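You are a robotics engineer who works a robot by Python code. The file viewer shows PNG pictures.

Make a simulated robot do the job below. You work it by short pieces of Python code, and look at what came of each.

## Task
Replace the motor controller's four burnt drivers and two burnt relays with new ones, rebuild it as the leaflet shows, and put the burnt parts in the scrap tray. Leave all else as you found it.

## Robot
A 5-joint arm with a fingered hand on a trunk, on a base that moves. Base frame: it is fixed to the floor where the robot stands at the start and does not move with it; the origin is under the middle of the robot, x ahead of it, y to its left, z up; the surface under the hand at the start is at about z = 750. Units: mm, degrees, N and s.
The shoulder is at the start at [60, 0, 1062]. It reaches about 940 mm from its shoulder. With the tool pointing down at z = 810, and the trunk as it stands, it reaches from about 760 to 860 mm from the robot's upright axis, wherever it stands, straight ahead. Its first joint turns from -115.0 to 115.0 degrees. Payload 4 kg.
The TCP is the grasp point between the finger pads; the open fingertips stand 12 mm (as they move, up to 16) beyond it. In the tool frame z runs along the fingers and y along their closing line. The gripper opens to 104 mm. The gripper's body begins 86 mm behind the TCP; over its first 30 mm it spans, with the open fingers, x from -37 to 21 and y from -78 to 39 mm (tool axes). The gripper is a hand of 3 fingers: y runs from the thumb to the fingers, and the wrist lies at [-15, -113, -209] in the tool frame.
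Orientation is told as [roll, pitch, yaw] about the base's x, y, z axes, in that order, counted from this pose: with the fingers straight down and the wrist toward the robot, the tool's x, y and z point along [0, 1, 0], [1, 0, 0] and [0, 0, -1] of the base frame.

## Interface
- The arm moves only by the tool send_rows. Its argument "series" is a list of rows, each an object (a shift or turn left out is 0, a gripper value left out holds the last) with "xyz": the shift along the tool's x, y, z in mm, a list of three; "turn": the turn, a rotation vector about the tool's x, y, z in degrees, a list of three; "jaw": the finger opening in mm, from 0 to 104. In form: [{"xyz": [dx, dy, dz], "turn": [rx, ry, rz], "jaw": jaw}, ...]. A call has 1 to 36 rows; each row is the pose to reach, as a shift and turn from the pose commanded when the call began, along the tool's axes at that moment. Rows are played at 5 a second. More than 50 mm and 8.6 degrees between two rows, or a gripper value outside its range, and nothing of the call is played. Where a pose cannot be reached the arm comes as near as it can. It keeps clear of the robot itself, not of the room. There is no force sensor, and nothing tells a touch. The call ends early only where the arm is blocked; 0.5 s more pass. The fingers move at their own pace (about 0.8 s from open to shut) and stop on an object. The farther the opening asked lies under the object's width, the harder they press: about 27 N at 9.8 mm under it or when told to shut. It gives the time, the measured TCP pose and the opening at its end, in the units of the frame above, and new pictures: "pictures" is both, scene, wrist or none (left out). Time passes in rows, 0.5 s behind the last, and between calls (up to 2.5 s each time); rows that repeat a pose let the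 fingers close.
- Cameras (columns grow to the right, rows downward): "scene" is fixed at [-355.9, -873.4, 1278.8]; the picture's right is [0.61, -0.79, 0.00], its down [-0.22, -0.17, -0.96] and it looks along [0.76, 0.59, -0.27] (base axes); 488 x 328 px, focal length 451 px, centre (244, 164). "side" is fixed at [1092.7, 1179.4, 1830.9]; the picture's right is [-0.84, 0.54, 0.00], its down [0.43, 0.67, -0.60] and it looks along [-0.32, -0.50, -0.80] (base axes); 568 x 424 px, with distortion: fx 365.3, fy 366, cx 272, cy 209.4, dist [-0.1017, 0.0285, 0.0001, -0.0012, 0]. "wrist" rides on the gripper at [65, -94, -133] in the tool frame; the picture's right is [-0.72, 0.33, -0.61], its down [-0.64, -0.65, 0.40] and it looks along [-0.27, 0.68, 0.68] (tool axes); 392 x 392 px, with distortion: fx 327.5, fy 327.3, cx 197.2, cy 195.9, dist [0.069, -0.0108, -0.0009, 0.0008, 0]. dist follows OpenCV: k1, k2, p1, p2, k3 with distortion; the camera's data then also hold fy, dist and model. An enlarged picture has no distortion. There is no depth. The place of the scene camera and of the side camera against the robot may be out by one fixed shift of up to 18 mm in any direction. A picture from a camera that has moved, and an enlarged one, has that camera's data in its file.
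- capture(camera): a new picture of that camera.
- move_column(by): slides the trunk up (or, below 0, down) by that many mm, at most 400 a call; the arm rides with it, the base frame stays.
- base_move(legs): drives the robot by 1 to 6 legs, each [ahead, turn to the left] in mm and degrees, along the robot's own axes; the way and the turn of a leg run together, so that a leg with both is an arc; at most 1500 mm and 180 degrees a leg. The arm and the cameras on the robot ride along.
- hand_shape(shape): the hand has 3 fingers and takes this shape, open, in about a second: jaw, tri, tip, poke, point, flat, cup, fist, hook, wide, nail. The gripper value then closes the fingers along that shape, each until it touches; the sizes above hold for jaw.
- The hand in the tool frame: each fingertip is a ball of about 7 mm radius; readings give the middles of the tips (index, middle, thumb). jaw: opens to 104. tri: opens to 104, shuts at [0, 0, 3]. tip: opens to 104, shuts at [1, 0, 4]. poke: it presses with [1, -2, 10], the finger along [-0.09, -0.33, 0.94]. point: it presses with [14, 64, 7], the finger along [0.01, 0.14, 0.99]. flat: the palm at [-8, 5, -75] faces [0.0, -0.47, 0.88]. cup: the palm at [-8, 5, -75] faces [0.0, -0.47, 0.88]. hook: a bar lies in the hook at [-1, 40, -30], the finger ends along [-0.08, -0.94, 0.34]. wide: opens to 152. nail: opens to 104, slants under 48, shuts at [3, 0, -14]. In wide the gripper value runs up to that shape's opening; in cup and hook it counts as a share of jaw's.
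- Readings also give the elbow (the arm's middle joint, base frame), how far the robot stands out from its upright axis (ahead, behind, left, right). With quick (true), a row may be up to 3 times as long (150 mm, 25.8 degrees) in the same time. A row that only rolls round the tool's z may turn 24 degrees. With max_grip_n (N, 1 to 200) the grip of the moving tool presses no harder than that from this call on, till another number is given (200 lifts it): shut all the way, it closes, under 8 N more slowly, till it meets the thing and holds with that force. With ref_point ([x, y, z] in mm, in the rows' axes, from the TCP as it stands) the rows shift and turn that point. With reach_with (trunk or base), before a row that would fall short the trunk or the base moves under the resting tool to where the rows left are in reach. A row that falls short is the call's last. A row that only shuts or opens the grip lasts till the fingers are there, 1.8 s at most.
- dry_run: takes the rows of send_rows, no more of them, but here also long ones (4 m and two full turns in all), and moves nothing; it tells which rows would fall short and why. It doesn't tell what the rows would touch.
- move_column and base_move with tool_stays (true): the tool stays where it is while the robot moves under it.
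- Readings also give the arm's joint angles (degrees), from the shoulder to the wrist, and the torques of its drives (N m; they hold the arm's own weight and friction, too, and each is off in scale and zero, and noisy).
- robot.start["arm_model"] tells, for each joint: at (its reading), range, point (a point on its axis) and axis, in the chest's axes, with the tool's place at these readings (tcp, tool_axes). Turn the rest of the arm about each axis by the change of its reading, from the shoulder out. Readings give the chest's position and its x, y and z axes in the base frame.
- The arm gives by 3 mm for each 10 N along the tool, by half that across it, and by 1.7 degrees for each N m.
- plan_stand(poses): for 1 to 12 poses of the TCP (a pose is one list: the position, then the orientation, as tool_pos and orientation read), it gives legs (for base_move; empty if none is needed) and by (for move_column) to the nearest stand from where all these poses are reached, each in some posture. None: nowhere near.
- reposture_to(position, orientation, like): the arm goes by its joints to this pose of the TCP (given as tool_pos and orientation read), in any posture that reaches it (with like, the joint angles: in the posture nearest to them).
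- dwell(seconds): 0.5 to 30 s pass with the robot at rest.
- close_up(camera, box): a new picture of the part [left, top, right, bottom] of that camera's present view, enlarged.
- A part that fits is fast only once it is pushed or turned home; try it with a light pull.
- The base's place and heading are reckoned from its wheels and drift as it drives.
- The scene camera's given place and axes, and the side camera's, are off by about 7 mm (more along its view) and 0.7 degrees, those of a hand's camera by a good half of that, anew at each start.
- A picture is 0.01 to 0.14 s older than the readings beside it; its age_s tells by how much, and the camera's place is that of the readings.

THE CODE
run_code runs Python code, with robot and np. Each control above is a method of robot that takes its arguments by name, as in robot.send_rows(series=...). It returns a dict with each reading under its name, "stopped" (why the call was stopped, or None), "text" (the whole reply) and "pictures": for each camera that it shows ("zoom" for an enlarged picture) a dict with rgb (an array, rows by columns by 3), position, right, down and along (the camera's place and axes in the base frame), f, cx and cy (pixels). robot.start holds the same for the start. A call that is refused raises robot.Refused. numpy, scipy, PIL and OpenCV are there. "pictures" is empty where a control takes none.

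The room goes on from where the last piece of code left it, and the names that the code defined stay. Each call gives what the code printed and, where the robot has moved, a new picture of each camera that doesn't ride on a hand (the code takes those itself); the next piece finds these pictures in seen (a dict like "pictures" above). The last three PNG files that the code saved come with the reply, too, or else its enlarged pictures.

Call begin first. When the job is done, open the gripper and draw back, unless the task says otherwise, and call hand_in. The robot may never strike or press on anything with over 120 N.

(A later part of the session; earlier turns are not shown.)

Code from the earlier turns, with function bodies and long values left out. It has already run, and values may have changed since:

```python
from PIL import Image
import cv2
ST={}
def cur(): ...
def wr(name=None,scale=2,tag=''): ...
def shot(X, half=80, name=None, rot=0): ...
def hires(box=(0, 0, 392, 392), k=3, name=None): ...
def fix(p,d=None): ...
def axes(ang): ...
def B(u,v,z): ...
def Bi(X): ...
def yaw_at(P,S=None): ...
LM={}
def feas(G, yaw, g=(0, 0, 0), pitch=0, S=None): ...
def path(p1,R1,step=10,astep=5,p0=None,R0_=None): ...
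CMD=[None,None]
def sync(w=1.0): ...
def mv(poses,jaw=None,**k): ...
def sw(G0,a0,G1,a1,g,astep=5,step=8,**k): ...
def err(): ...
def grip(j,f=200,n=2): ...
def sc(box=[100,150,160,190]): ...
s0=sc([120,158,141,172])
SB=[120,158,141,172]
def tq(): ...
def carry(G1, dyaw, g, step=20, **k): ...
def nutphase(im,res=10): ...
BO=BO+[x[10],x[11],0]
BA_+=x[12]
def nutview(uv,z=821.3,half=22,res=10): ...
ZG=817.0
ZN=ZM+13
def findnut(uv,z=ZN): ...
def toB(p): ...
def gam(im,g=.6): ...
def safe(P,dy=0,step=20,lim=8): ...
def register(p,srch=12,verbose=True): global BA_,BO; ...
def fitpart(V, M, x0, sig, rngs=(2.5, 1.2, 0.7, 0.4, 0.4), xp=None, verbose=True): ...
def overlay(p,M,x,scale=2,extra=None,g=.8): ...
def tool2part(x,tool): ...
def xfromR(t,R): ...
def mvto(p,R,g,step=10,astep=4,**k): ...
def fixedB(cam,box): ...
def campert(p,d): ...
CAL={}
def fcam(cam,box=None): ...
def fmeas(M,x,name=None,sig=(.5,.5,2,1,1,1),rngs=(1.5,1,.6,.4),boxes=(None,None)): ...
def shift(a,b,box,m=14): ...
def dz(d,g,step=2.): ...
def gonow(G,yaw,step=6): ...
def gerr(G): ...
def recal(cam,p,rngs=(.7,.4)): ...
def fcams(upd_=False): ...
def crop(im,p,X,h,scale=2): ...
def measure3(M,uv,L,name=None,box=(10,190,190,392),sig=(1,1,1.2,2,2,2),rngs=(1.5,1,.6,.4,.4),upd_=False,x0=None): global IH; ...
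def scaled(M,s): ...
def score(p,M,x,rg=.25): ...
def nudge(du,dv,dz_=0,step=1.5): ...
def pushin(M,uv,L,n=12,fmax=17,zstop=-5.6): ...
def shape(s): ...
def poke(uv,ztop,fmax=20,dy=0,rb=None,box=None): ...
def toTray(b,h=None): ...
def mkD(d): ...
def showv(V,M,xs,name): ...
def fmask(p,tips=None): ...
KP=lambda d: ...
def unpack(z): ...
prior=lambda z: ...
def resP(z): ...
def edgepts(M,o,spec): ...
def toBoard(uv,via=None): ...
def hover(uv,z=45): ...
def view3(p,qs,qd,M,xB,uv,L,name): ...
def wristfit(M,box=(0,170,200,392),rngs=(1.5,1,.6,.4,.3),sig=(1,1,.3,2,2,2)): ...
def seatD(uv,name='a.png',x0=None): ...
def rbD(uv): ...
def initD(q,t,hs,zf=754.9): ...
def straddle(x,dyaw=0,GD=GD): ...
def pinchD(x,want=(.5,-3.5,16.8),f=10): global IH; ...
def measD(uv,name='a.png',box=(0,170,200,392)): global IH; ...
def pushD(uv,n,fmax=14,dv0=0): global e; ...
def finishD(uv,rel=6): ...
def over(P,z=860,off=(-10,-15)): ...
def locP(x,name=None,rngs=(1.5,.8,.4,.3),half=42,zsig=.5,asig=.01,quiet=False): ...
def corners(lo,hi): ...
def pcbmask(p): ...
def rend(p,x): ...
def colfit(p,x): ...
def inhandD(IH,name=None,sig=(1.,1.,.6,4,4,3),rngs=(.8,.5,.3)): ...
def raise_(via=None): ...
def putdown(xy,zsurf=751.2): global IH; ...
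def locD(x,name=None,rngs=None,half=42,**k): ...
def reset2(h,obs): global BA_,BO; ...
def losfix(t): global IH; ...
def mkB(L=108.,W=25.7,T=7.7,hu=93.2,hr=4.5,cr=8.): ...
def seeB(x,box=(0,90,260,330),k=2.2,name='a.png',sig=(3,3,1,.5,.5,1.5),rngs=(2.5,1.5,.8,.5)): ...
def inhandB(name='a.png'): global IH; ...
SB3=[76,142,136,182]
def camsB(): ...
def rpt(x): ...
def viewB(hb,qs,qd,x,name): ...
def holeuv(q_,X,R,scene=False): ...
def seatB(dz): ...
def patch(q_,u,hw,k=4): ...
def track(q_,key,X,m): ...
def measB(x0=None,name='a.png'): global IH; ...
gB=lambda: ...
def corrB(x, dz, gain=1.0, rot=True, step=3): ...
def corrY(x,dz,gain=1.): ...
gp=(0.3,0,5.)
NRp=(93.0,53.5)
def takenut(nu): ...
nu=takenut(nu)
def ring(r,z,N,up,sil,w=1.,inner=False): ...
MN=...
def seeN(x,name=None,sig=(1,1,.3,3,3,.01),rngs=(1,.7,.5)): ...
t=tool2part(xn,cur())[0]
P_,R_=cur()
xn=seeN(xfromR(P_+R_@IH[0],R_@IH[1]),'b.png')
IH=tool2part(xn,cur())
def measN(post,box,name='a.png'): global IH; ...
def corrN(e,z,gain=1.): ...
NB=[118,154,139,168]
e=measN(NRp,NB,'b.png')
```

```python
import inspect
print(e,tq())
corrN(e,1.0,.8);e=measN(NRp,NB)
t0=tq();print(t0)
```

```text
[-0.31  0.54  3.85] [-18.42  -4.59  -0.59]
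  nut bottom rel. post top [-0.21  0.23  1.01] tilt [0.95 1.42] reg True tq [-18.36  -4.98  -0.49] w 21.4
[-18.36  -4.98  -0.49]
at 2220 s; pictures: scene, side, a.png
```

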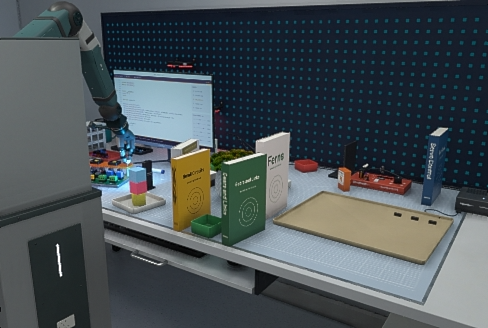

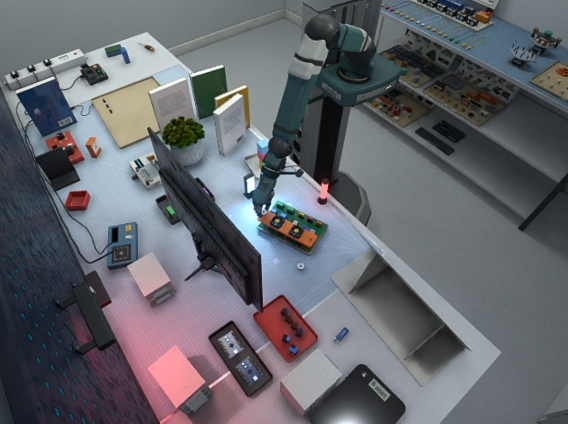

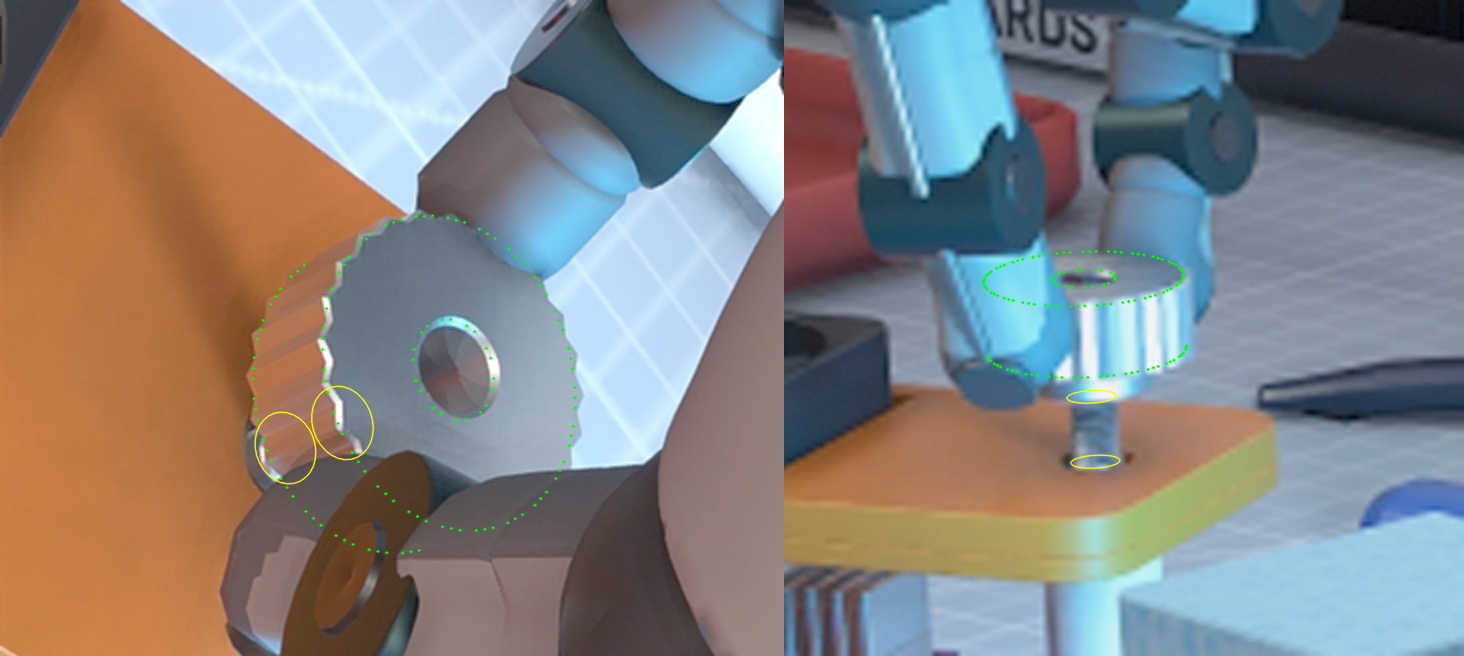

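```python
corrN(e,0.5,.7)
for k in range(8):
    mvto(CMD[0]+[0,0,-1.0],CMD[1],gp,3)
    G_=cur()[0]+cur()[1]@np.array(gp)
    print(k,Bi(G_).round(2),(tq()-t0).round(2),err())
    if tq()[0]-t0[0]>1.5:break
e=measN(NRp,NB)
```

```text
0 [ 90.98  53.59 825.67] [-0.09  0.07 -0.12] [-1.33  1.2  -1.79]
1 [ 92.85  51.3  824.87] [-0.15  0.46 -0.11] [ 0.54 -1.1  -1.59]
2 [ 92.31  52.38 823.77] [ 0.05  0.17 -0.07] [ 0.01 -0.02 -1.69]
3 [ 92.02  53.13 822.77] [-0.12  0.12  0.  ] [-0.28  0.74 -1.69]
4 [ 91.94  53.2  822.37] [0.62 0.54 0.09] [-0.36  0.8  -1.09]
5 [ 91.66  53.17 822.27] [1.14 1.37 0.23] [-0.64  0.77 -0.19]
6 [ 91.88  53.76 822.37] [2.1  2.18 0.44] [-0.42  1.36  0.91]
  nut bottom rel. post top [-0.06 -0.42 -4.69] tilt [0.85 1.53] reg True tq [-16.26  -2.8   -0.05] w 21.2
at 2223 s; pictures: scene, side, a.png
```

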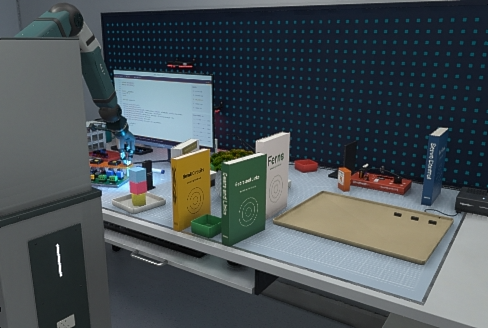

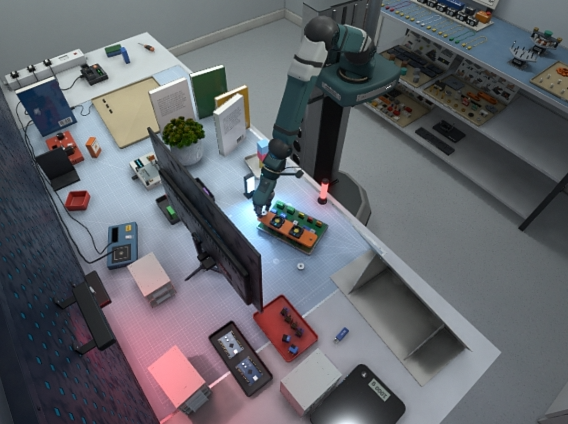

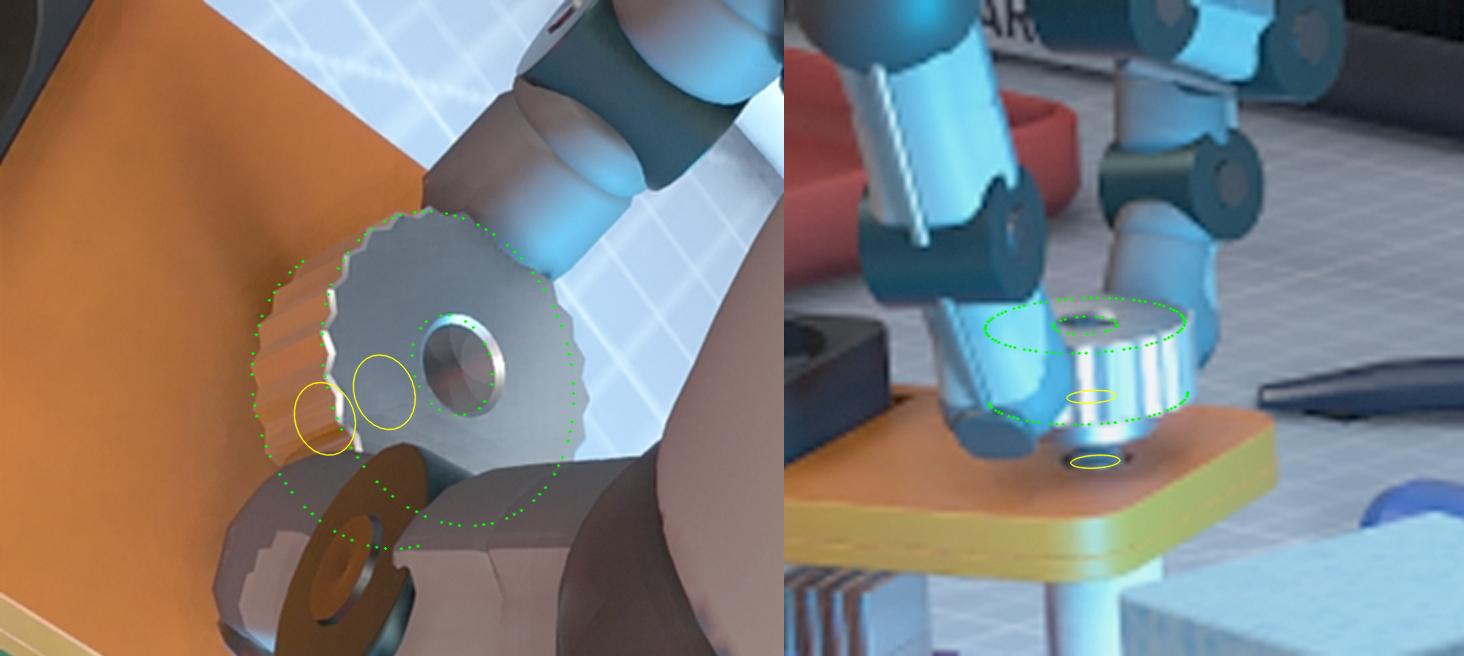

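```python
print(IH[0]);gN=np.array(IH[0])
Gc=CMD[0]+CMD[1]@gN;Gm=cur()[0]+cur()[1]@gN;print(Bi(Gc),Bi(Gm))
a0=np.degrees(np.arctan2(CMD[1][1,1],CMD[1][0,1]));y0=yaw_at(B(*NRp,817));print(a0,y0)
G1=B(*NRp,Gc[2]+.5)
sw(Gc,a0,G1,y0-29,gN,astep=4)
print(tq()-t0,err(),ST['gripper_width'],Bi(cur()[0]+cur()[1]@gN))
e=measN(NRp,NB)
```

```text
[0.3  0.16 0.67]
[ 93.36  51.71 824.79] [ 92.94  53.08 825.71]
35.349056885424 35.03060941852459
[1.23 0.96 0.01] [ 0.92 -1.42  0.66] 21.5 [ 93.92  52.09 825.28]
  nut bottom rel. post top [ 0.28 -0.29 -5.77] tilt [ 2.71 24.9 ] reg True tq [-17.13  -4.02  -0.48] w 21.5
at 2225 s; pictures: scene, side, a.png
```

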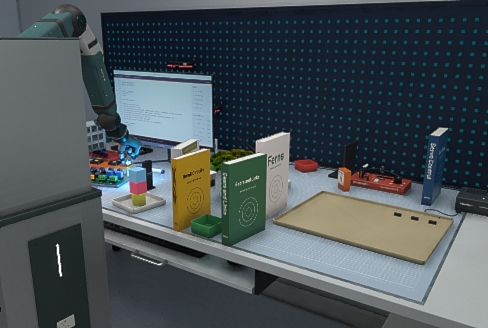

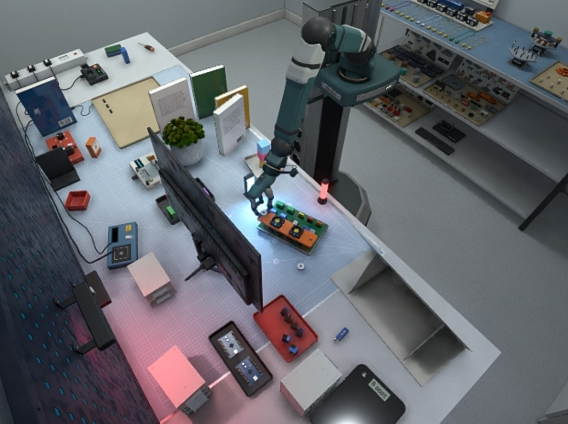

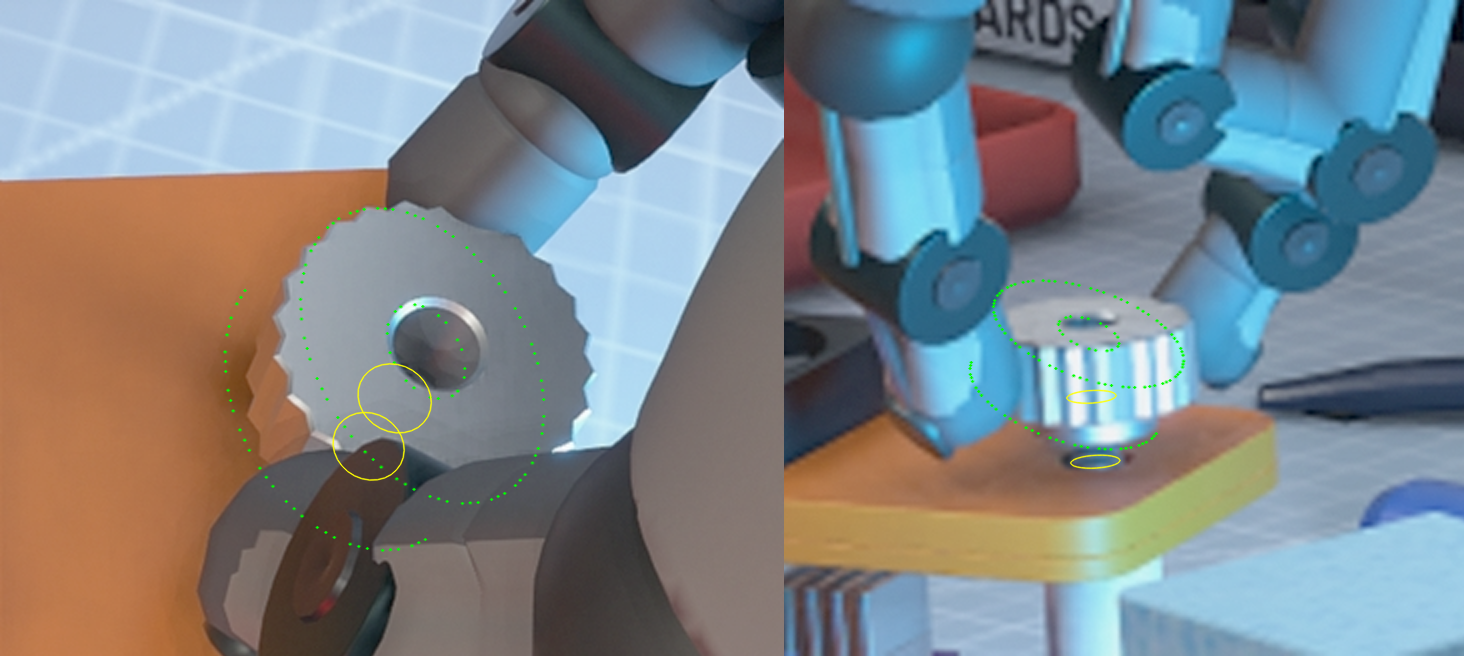

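```python
def rise2(a,b,box=(175,88,240,120),mx=22):
    x0,y0_,x1,y1=box;t=a[y0_:y1,x0:x1];c=cv2.matchTemplate(b[max(y0_-70,0):y1+20,x0-mx:x1+mx],t,cv2.TM_CCOEFF_NORMED);_,m,_,(x,y)=cv2.minMaxLoc(c);dy=0
    if 0<y<c.shape[0]-1: dy=.5*(c[y-1,x]-c[y+1,x])/(c[y-1,x]-2*m+c[y+1,x])
    return x-mx,round(y+dy+max(y0_-70,0)-y0_,1),round(m,2)
grip(36,n=1);sync(.25)
G=B(*NRp,ZG+4.0);Gn=CMD[0]+CMD[1]@np.array(gp)
sw(Gn,y0-29,G,y0+29,gp,astep=5.6)
s=sc(SB);print(s.shape,rise2(s0,s))
im,_=nutview(NRp,825.3);print(nutphase(im))
Image.fromarray(np.hstack([s0,s])).save('a.png');Image.fromarray(gam(im,.8)).save('b.png')
```

```text
(328, 488, 3) (4, np.float32(-6.7), 0.39)
((np.float64(0.7), np.float64(2.0)), np.float64(7.633174804171687), np.float64(0.34244916805782466))
at 2229 s; pictures: scene, side, a.png, b.png
```

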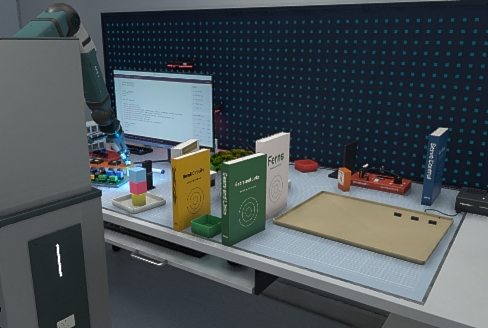

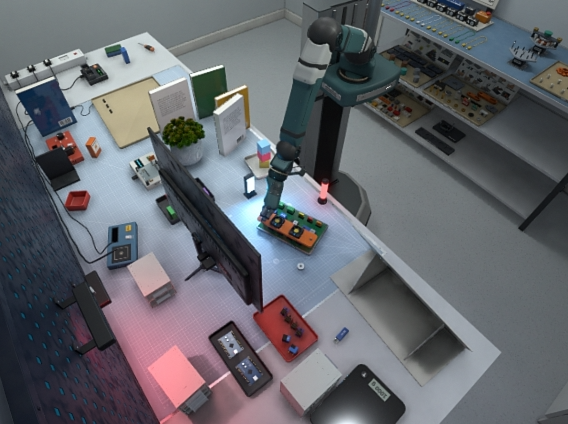

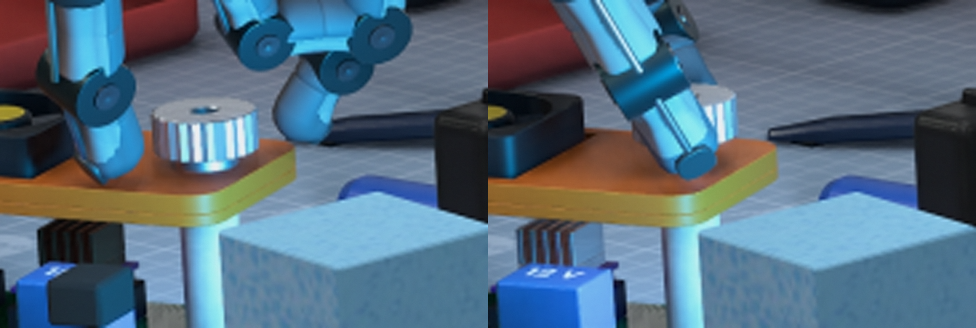

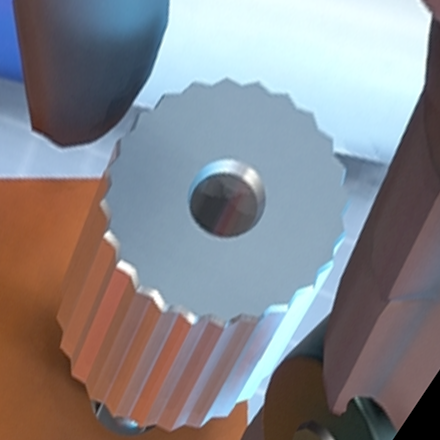

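```python
tot=29
def screw(uv,y0,n,ri,sbox,ref,rbox,ppm,A=29,F=11,dz=-.8):
    global tot,slast
    for k in range(n):
        G=B(*uv,ZG+max(ri,0));mv(path(*feas(G,y0+A,gp)[:2],p0=CMD[0],R0_=CMD[1]));sync(.35)
        grip(0,F,1);w=ST['gripper_width'];G2=G+[0,0,dz];G2[2]=max(G2[2],ZG)
        sw(G,y0+A,G2,y0-A,gp,astep=5.6);tot+=2*A
        t_=tq();e=err();w2=ST['gripper_width']
        grip(36,n=1);sync(.25)
        s=sc(sbox);slast=s;r_=rise2(ref,s,rbox);ri=-r_[1]/ppm if r_[2]>.7 else ri
        print(k,tot,'w',w,w2,'tq',t_,'rise %.2f'%ri,r_,e)
        sw(G2,y0-A,G,y0+A,gp,astep=5.6)
        if r_[2]<.7: print('odd');break
    return ri
ri=screw(NRp,y0,3,4.0,SB,s0,(175,88,240,120),4.3)
Image.fromarray(np.hstack([s0,slast])).save('a.png')
```

```text
0 87 w 22.4 22.1 tq [-16.79  -2.89  -0.1 ] rise 3.00 (-9, np.float32(-12.9), 0.96) [-0.29 -0.39 -0.07]
1 145 w 22.4 21.9 tq [-17.14  -3.56  -0.28] rise 2.88 (-9, np.float32(-12.4), 0.93) [0.4  1.1  0.73]
2 203 w 21.7 20.4 tq [-15.9   -2.44   0.04] rise 2.72 (-9, np.float32(-11.7), 0.92) [-0.58  1.   -1.06]
at 2255 s; pictures: scene, side, a.png
```

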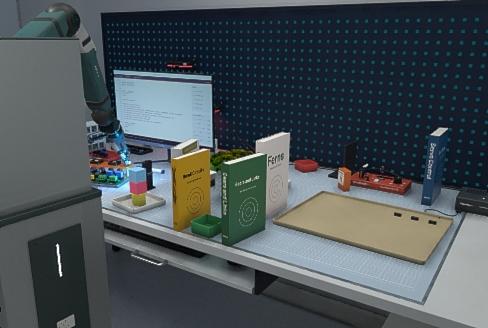

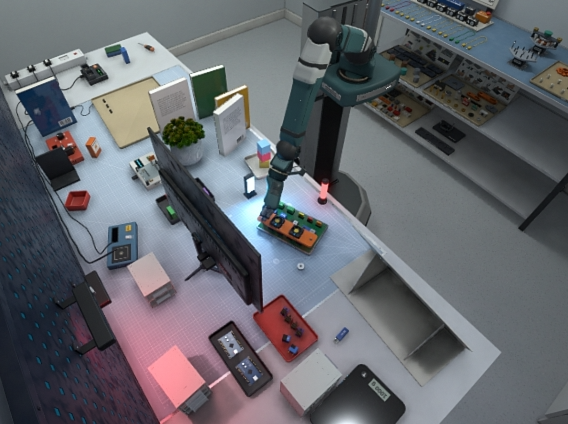

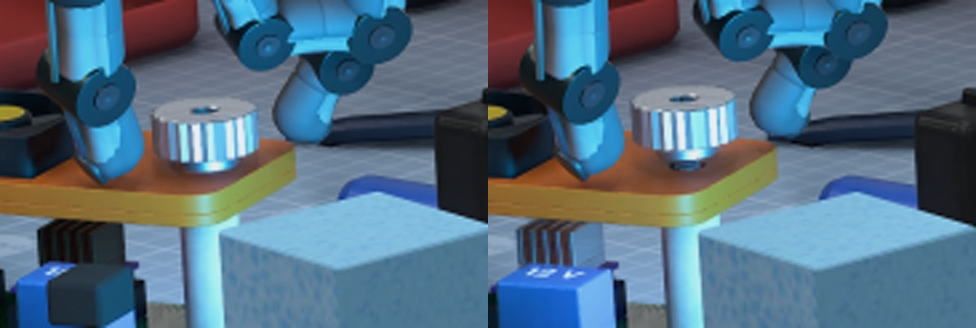

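```python
ri=screw(NRp,y0,9,ri,SB,s0,(175,88,240,120),4.3,dz=-.3)
Image.fromarray(np.hstack([s0,slast])).save('a.png')
```

```text
0 261 w 19.1 18.8 tq [-17.5   -2.66  -0.14] rise 2.53 (-9, np.float32(-10.9), 0.96) [-1.5   0.97  0.11]
1 319 w 21.1 20.9 tq [-16.49  -2.83  -0.19] rise 2.42 (-9, np.float32(-10.4), 0.96) [-1.7   1.52 -0.81]
2 377 w 22.2 20.8 tq [-17.55  -3.23  -0.43] rise 2.33 (-9, np.float32(-10.0), 0.94) [-1.25  0.64 -0.09]
3 435 w 19.3 19.0 tq [-18.28  -3.82  -0.5 ] rise 2.19 (-9, np.float32(-9.4), 0.92) [ 0.62  1.05 -0.4 ]
4 493 w 19.4 19.3 tq [-16.98  -3.1   -0.18] rise 2.02 (-9, np.float32(-8.7), 0.94) [-1.24  0.5   0.54]
5 551 w 22.9 19.9 tq [-16.86  -2.95  -0.36] rise 1.84 (-9, np.float32(-7.9), 0.98) [-0.77  0.77  0.81]
6 609 w 21.0 20.5 tq [-16.66  -3.42  -0.26] rise 1.74 (-9, np.float32(-7.5), 0.94) [-0.39 -0.19 -0.31]
7 667 w 19.7 19.2 tq [-17.55  -3.15  -0.3 ] rise 1.63 (-9, np.float32(-7.0), 0.93) [ 0.25 -0.19  0.18]
8 725 w 17.9 18.4 tq [-17.75  -2.87  -0.32] rise 1.44 (-8, np.float32(-6.2), 0.93) [-0.09  0.34 -0.2 ]
at 2332 s; pictures: scene, side, a.png
```

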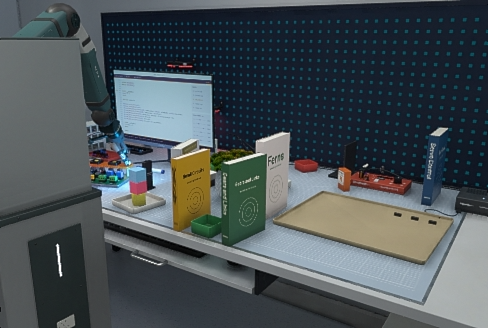

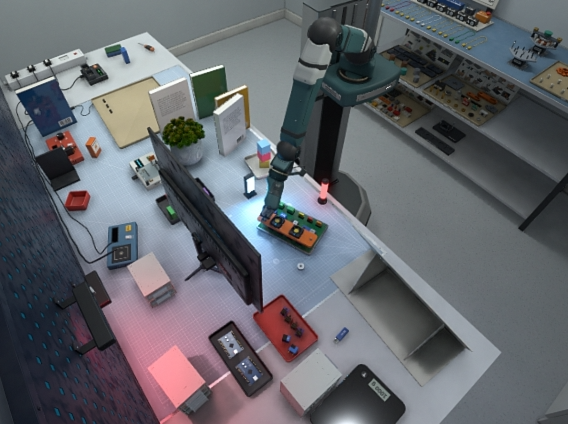

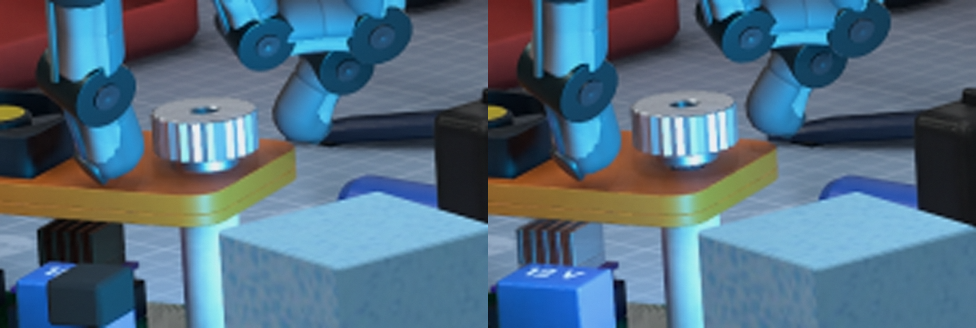

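```python
ri=screw(NRp,y0,9,ri,SB,s0,(175,88,240,120),4.3,dz=-.2)
Image.fromarray(np.hstack([s0,slast])).save('a.png')
```

```text
0 783 w 19.4 19.1 tq [-16.19  -2.39  -0.16] rise 1.30 (-8, np.float32(-5.6), 0.94) [-0.77  0.77 -0.21]
1 841 w 18.2 18.1 tq [-17.16  -2.73  -0.11] rise 1.16 (-9, np.float32(-5.0), 0.96) [-0.65  2.98  0.03]
2 899 w 23.2 22.8 tq [-18.37  -4.73  -0.64] rise 1.07 (-9, np.float32(-4.6), 0.93) [ 0.24  0.59 -0.03]
3 957 w 20.4 19.9 tq [-18.1   -3.61  -0.43] rise 0.93 (-8, np.float32(-4.0), 0.94) [-0.43  0.87  0.36]
4 1015 w 17.8 17.8 tq [-16.32  -2.19  -0.05] rise 0.74 (-8, np.float32(-3.2), 0.94) [ 0.26  1.09 -0.2 ]
5 1073 w 24.2 21.6 tq [-17.11  -3.41  -0.45] rise 0.60 (-8, np.float32(-2.6), 0.94) [ 0.86  1.51 -0.72]
6 1131 w 22.1 20.9 tq [-16.78  -3.9   -0.35] rise 0.49 (-8, np.float32(-2.1), 0.93) [-0.02  0.42 -0.18]
7 1189 w 20.2 20.2 tq [-17.18  -3.23  -0.23] rise 0.33 (-9, np.float32(-1.4), 0.92) [0.1  1.99 0.24]
8 1247 w 20.6 20.2 tq [-16.98  -3.31  -0.23] rise 0.14 (-8, np.float32(-0.6), 0.92) [ 0.09  0.71 -1.2 ]
at 2411 s; pictures: scene, side, a.png
```

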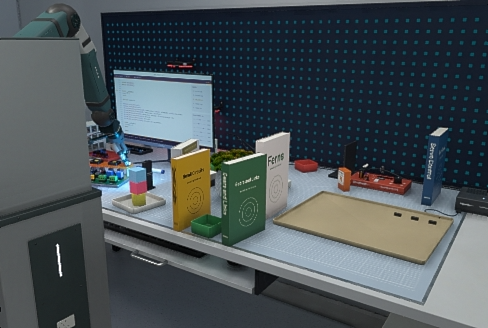

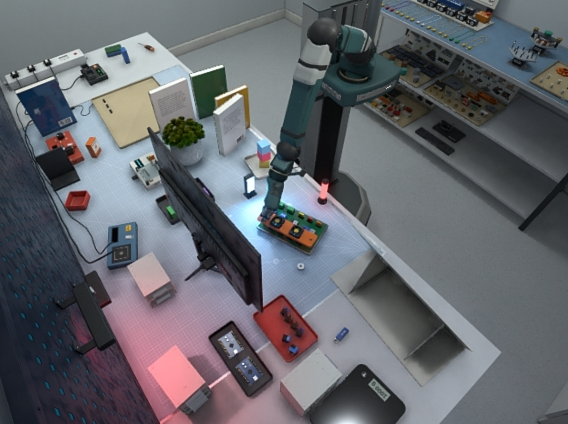

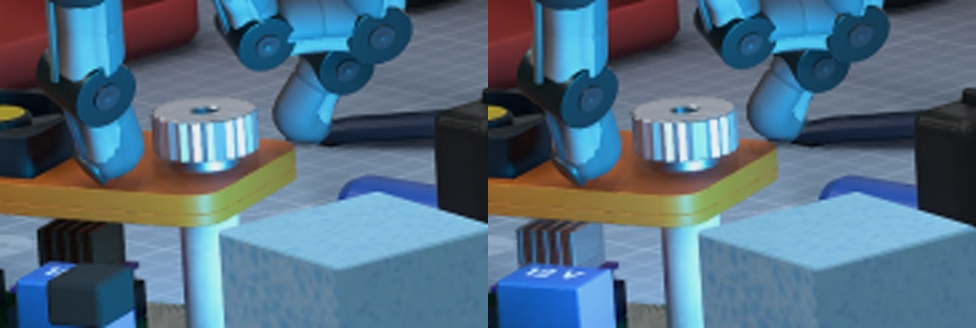

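```python
def screw2(uv,y0,n,ri,sbox,ref,rbox,ppm,A=29,F=11,dz=-.2,zup=0):
    global tot,slast,imlast
    for k in range(n):
        G=B(*uv,ZG+max(ri,0)+zup);mv(path(*feas(G,y0+A,gp)[:2],p0=CMD[0],R0_=CMD[1]));sync(.35)
        grip(0,F,1);w=ST['gripper_width'];G2=G+[0,0,dz];G2[2]=max(G2[2],ZG)
        sw(G,y0+A,G2,y0-A,gp,astep=5.6);tot+=2*A
        t_=tq();e=err();w2=ST['gripper_width']
        grip(36,n=1);sync(.25)
        s=sc(sbox);slast=s;r_=rise2(ref,s,rbox);ri=-r_[1]/ppm if r_[2]>.7 else ri
        sw(G2,y0-A,G,y0,gp,astep=5.6)
        im,_=nutview(uv,821.3);imlast=im;c,ph,a=nutphase(im)
        print(k,tot,'w',w,w2,'tq',t_,'rise %.2f'%ri,r_[0],r_[2],e,'c',np.array(c),'phase %.1f amp %.2f'%(ph,a))
        if r_[2]<.7: print('odd');break
        sw(G,y0,G,y0+A,gp,astep=5.6)
    return ri
ri=screw2(NRp,y0,4,ri,SB,s0,(175,88,240,120),4.3)
Image.fromarray(np.hstack([s0,slast])).save('a.png');Image.fromarray(gam(imlast,.8)).save('b.png')
```

```text
0 1305 w 20.3 19.4 tq [-17.93  -2.97  -0.37] rise -0.00 -8 0.99 [-0.68  1.98  1.5 ] c [0.1 0.9] phase 5.1 amp 0.36
1 1363 w 16.5 16.5 tq [-16.8   -2.39  -0.23] rise -0.12 -8 0.95 [ 0.75  1.85 -1.  ] c [0.3 1.5] phase 2.0 amp 0.39
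2 1421 w 22.1 19.9 tq [-17.57  -3.92  -0.55] rise -0.23 -8 0.91 [-2.05  0.77  0.7 ] c [0.7 2.6] phase 11.4 amp 0.35
3 1479 w 19.6 19.7 tq [-17.21  -2.54  -0.12] rise -0.26 -8 0.9 [-1.75  1.94  0.3 ] c [-0.7  1.8] phase 13.0 amp 0.35
at 2449 s; pictures: scene, side, a.png, b.png
```

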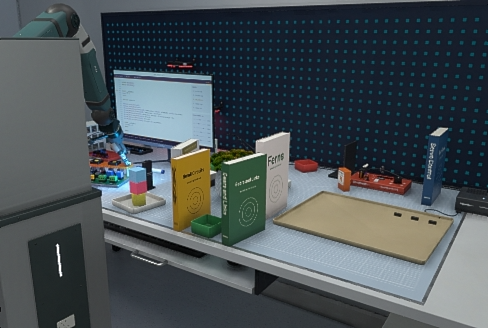

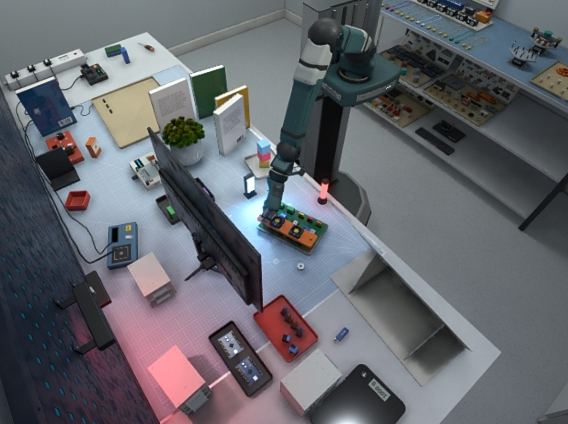

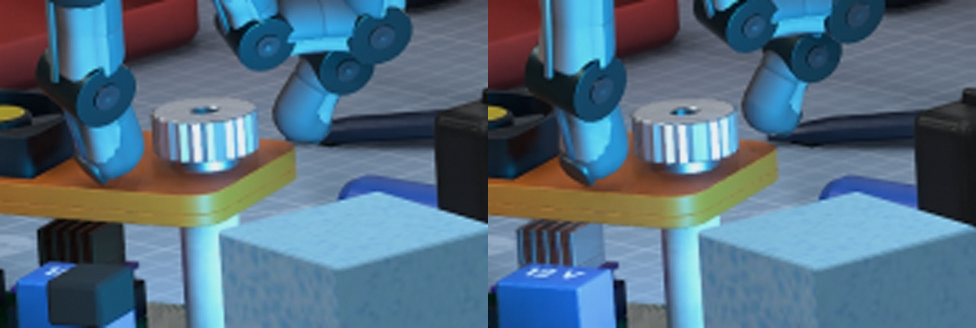

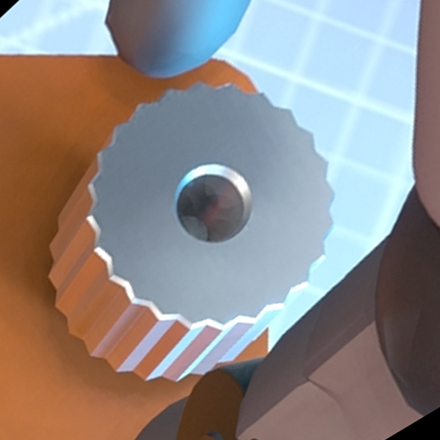

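```python
G=B(*NRp,ZG);sw(G,y0+29,G+[0,0,2],y0,gp,astep=5.6)
h=register(hires((0,150,220,392),2.2),4,verbose=True,nmin=2)
im,_=nutview(NRp,821.3);print(nutphase(im),BO,BA_)
x=np.r_[B(*NRp,821.3),0,0,BA_];x=seeN(x,'a.png',sig=(1.5,1.5,.3,1,1,.01))
print(ST['fingertips'])
```

```text
reg n=2 err med 0.01 max 0.01 BO [495.88 685.01   0.05] ang 38.91 tilt [-0.01  0.  ] TCP [ 92.52  53.46 824.55] ori [-2.9   1.8   0.09]
((np.float64(1.3), np.float64(0.6)), np.float64(13.016627279205167), np.float64(0.34192432218199414)) [495.88 685.01   0.05] 38.91295788852825
  nut [ 93.38  53.82 821.33] [0.06 0.02] in tool [-0.7   0.46  3.25]
[[0.4, 24.7, 3.7], [-9.3, -4.5, -48.1], [0.5, -25.7, 3.5]]
at 2451 s; pictures: scene, side, a.png
```

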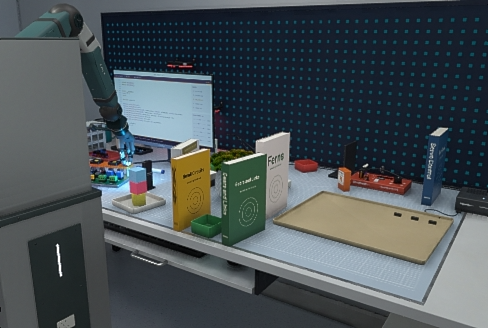

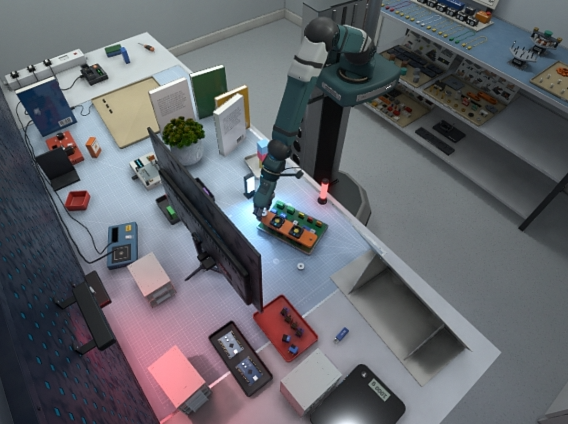

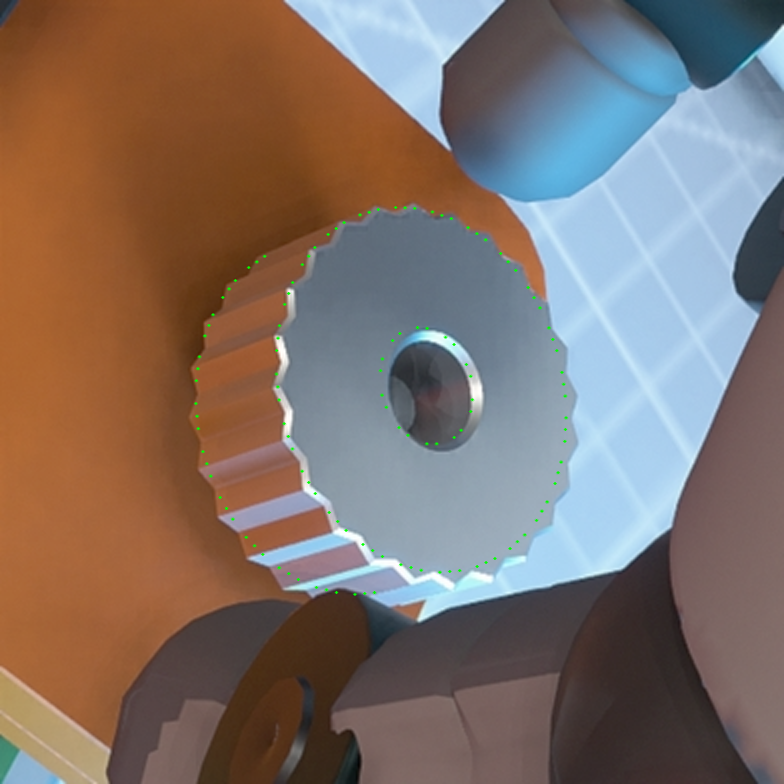

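```python
NR2=(93.6,54.0);y0=yaw_at(B(*NR2,817))
G=B(*NR2,ZG);sw(CMD[0]+CMD[1]@np.array(gp),y0,G,y0+20,gp,astep=5.6)
ri=screw2(NR2,y0,1,0,SB,s0,(175,88,240,120),4.3,A=26,F=14)
ri=screw2(NR2,y0,2,0,SB,s0,(175,88,240,120),4.3,A=26,F=24)
Image.fromarray(np.hstack([s0,slast])).save('a.png');Image.fromarray(gam(imlast,.8)).save('b.png')
```

```text
0 1531 w 25.1 21.3 tq [-17.67  -2.81  -0.26] rise -0.33 -8 0.92 [-1.95 -0.1  -0.2 ] c [ 0.8 -0.7] phase 5.7 amp 0.35
0 1583 w 16.6 15.5 tq [-17.97  -3.39  -0.31] rise -0.40 -8 0.94 [-1.75  0.64 -0.3 ] c [-1.   0.5] phase 4.7 amp 0.38
1 1635 w 19.6 15.5 tq [-16.88   0.26   0.64] rise -2.00 -10 0.9 [-0.18  4.64  0.1 ] c [3.4 3.6] phase 6.7 amp 0.03
at 2484 s; pictures: scene, side, a.png, b.png
```

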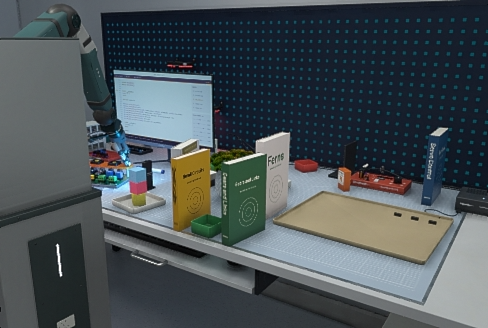

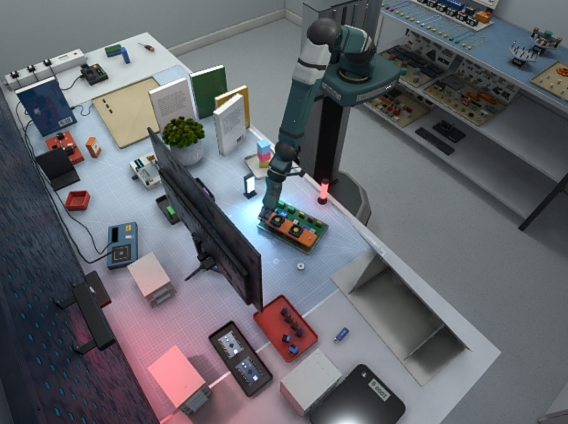

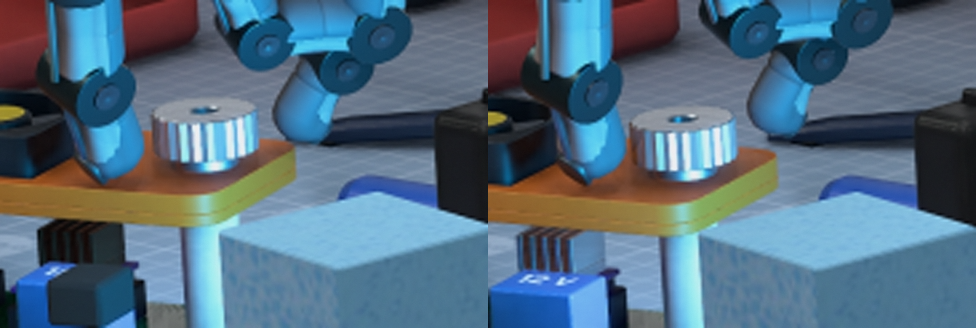

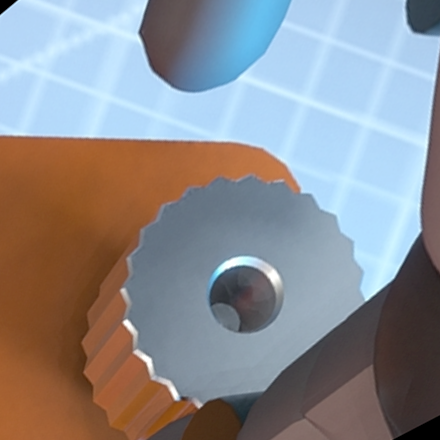

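```python
print(ST['gripper_width'],tq(),err())
sync();mvto(CMD[0]+[0,0,25],CMD[1],gp,8)
carry(B(*NR2,850),0,gp,10)
w=wr('a.png') if False else None
Image.fromarray(np.hstack([sc(SB3),])).save('b.png')
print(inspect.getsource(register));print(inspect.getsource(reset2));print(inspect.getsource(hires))
```

```text
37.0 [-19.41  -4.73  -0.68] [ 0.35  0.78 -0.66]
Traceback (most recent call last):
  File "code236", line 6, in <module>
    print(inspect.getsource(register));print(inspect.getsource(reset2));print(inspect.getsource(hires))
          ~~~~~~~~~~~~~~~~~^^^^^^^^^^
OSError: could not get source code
at 2487 s; pictures: scene, side, b.png
```

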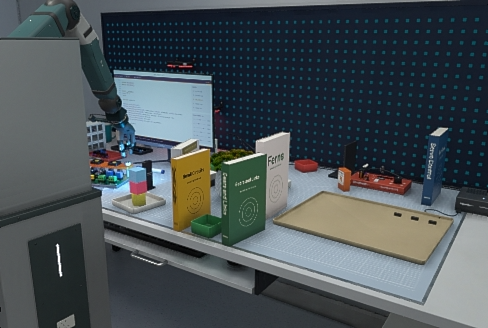

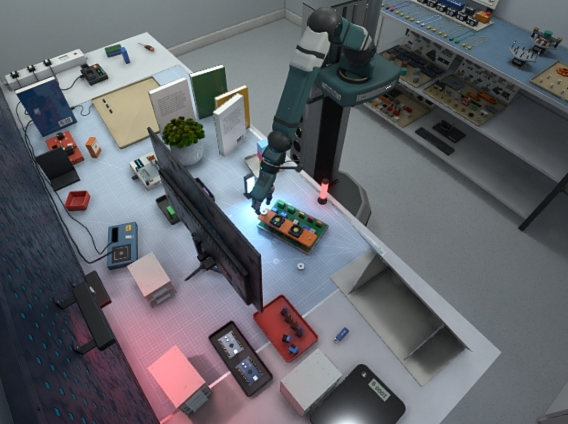

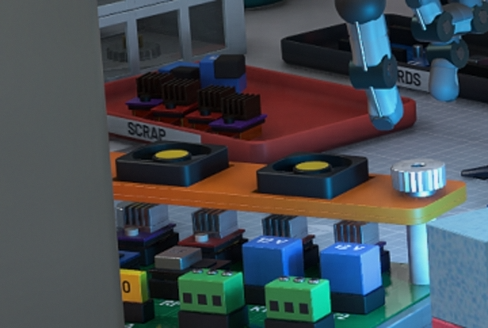

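```python
h=hires((0,0,392,392),2,'a.png')
```

```text
at 2487 s; pictures: a.png
```

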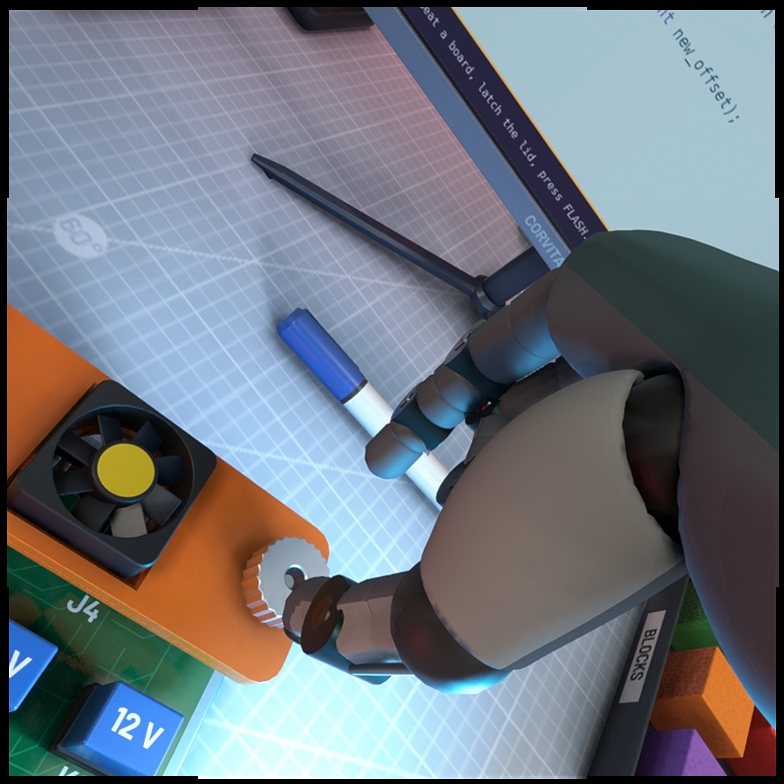

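```python
BOold,BAold=BO.copy(),BA_
print({k:np.round(v['p'],1).tolist() for k,v in LM.items()})
print(safe(B(70,-10,865)))
h=hires((0,0,392,392),2,'a.png')
```

```text
{'5A': [-79.3, -46.0, 762.5], '10A': [-43.8, -46.0, 762.5], '20A': [-8.3, -46.0, 762.5], 'IN': [35.7, -50.5, 762.5], 'OUT': [79.2, -51.0, 762.5], 'CPU': [-61.3, -10.7, 762.5], 'RF': [-2.3, -10.7, 762.5], 'K1': [41.7, -7.7, 762.5], 'K2': [81.7, -7.7, 762.5], 'J1': [-56.3, 34.0, 762.5], 'J2': [-18.3, 34.0, 762.5], 'J3': [19.2, 33.7, 762.5], 'J4': [56.7, 33.5, 762.5], 'INs': [36.0, -35.3, 788.2], 'OUTs': [79.3, -35.3, 788.2], 'RFc': [-7.5, 6.5, 782.2], 'CPUc': [-76.0, 6.5, 782.2]}
{}
at 2488 s; pictures: scene, side, a.png
```

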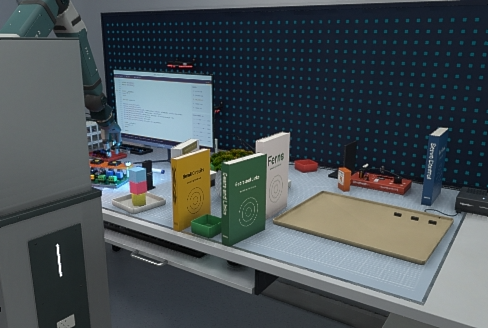

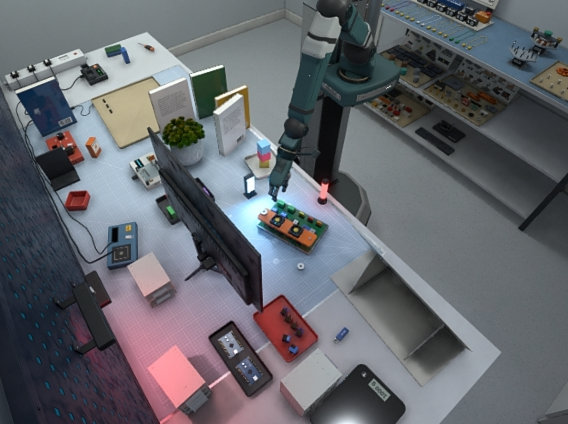

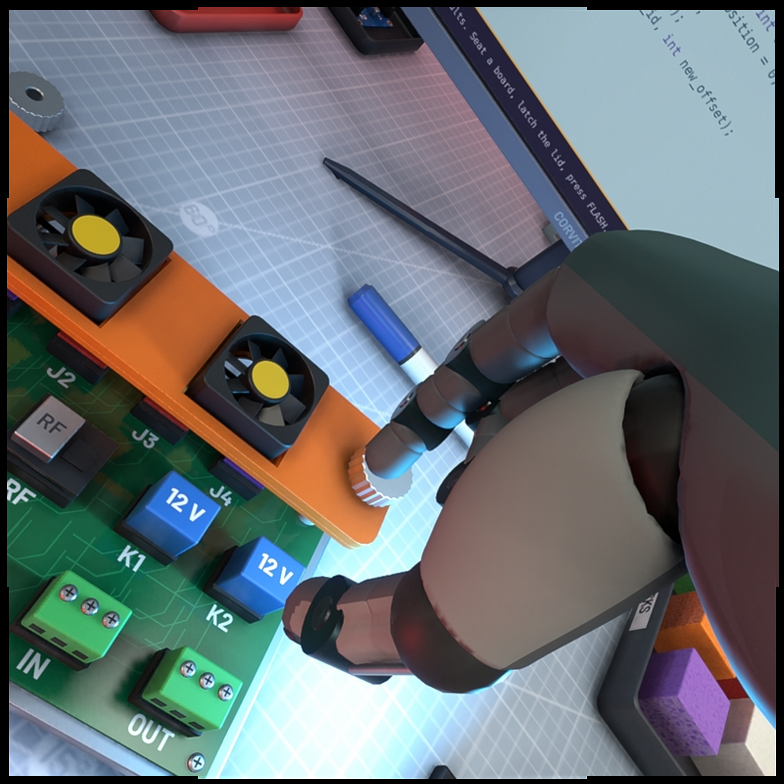

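```python
hf=fix(h)
reset2(hf,[('J2',(61,376)),('OUT',(150,735))])
h=register(h,8);h=register(h,4)
print('old',BOold,BAold,'new',BO,BA_)
e1,e2=axes(BAold);d=BO-BOold;print('shift in old board axes',d@e1,d@e2,'turn',BA_-BAold)
```

```text
len 129.34933320276528 129.90689686764756 ang 37.72056683608929 38.91295788852825
[493.49 681.46   0.05]
reg n=11 err med 0.03 max 0.09 BO [493.54 682.03  -0.13] ang 37.31 tilt [0.02 0.04] TCP [ 69.36  -6.38 872.33] ori [ 0.04  0.02 -0.61]
reg n=11 err med 0.03 max 0.09 BO [493.52 682.05  -0.12] ang 37.31 tilt [0.01 0.01] TCP [ 69.38  -6.37 872.32] ori [ 0.05  0.03 -0.61]
old [495.88 685.01   0.05] 38.91295788852825 new [493.52 682.05  -0.12] 37.3076201002554
shift in old board axes 0.8223223305858148 -3.7043995463013366 turn -1.6053377882728483
at 2488 s; pictures: none, as the robot has not moved
```

```python
print(safe(B(*NR2,850)));carry(B(*NR2,835),0,gp,8)
nu,im=findnut(NR2,821.3);print(nu,nutphase(im))
carry(B(*NR2,ZG+.5),0,gp,5);sync(.5)
nu,im=findnut(NR2,821.3);print(nu,nutphase(im),gerr(B(*nu,ZG)))
Image.fromarray(gam(im,.8)).save('a.png')
sR=sc(SB);Image.fromarray(sR).save('b.png')
```

```text
{}
[93.4 53.8] ((np.float64(-0.2), np.float64(-0.2)), np.float64(6.018329188310834), np.float64(0.28782968469743814))
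[94.3 53.5] ((np.float64(0.7), np.float64(-0.5)), np.float64(5.6381835047325195), np.float64(0.32804088683936256)) [ 0.8  -0.89 -0.13]
at 2491 s; pictures: scene, side, a.png, b.png
```

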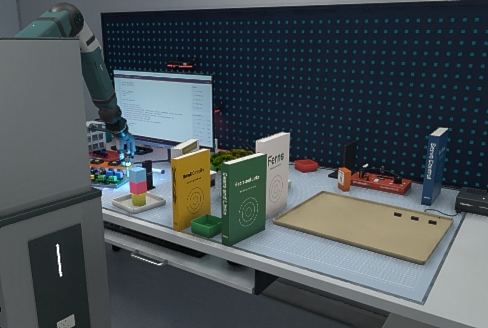

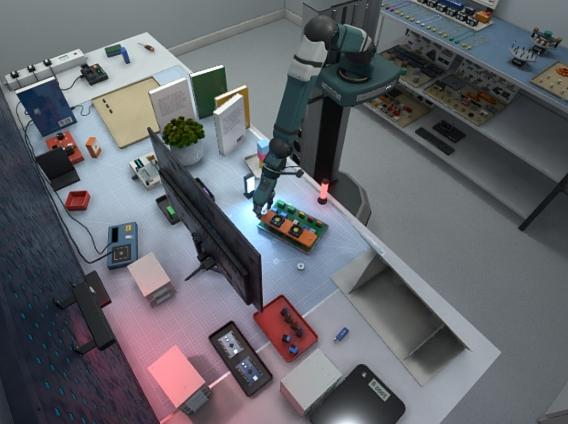

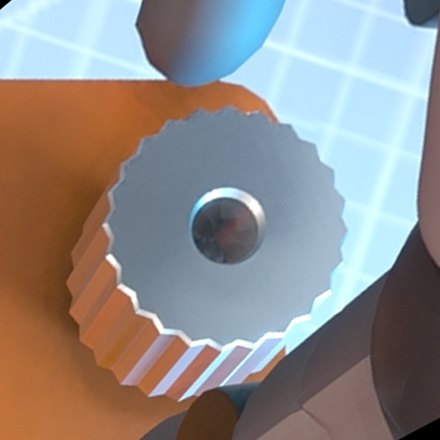

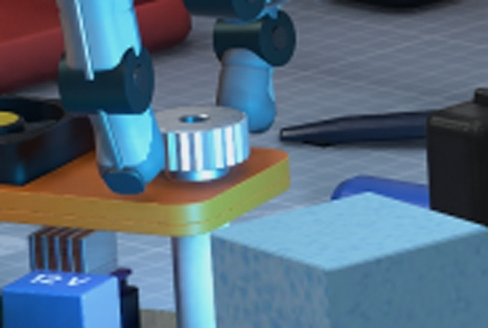

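```python
def tighten(uv,A,F,z=None):
    z=ZG+.3 if z is None else z
    y0=yaw_at(B(*uv,ZG));G=B(*uv,z);Gc=CMD[0]+CMD[1]@np.array(gp)
    sw(Gc,y0,G,y0+A,gp,astep=4);sync(.35);grip(0,F,1);w=ST['gripper_width'];ft=ST['fingertips']
    sw(G,y0+A,G,y0-A,gp,astep=3);w2=ST['gripper_width'];t_=tq();e=err();ft2=ST['fingertips']
    grip(36,n=1);sync(.25);sw(G,y0-A,G,y0,gp,astep=4)
    im,_=nutview(uv,821.3);c,ph,a=nutphase(im)
    print('w',w,w2,ft[0],ft[2],ft2[0],ft2[2],'tq',t_,e,'c',np.array(c),'phase %.1f amp %.2f'%(ph,a));return im
NR2=(94.0,53.6)
for k in range(2): im=tighten(NR2,10,20)
Image.fromarray(gam(im,.8)).save('a.png');Image.fromarray(np.hstack([sR,sc(SB)])).save('b.png')
```

```text
w 17.1 7.0 [2.7, 15.1, 3.8] [-0.6, -16.1, 3.3] [3.4, 4.4, 3.3] [6.4, -2.3, -0.2] tq [-16.72  -2.74   0.11] [-4.84  2.81  0.8 ] c [ 5.9 -5.4] phase 13.6 amp 0.06
w 17.5 3.0 [1.3, 9.8, 3.9] [-0.1, -20.7, 2.4] [3.3, -1.1, 1.4] [3.7, -9.5, 1.0] tq [-16.74  -1.9    0.27] [-3.22  1.82  2.4 ] c [-0.8 -5.6] phase 3.3 amp 0.04
at 2505 s; pictures: scene, side, a.png, b.png
```

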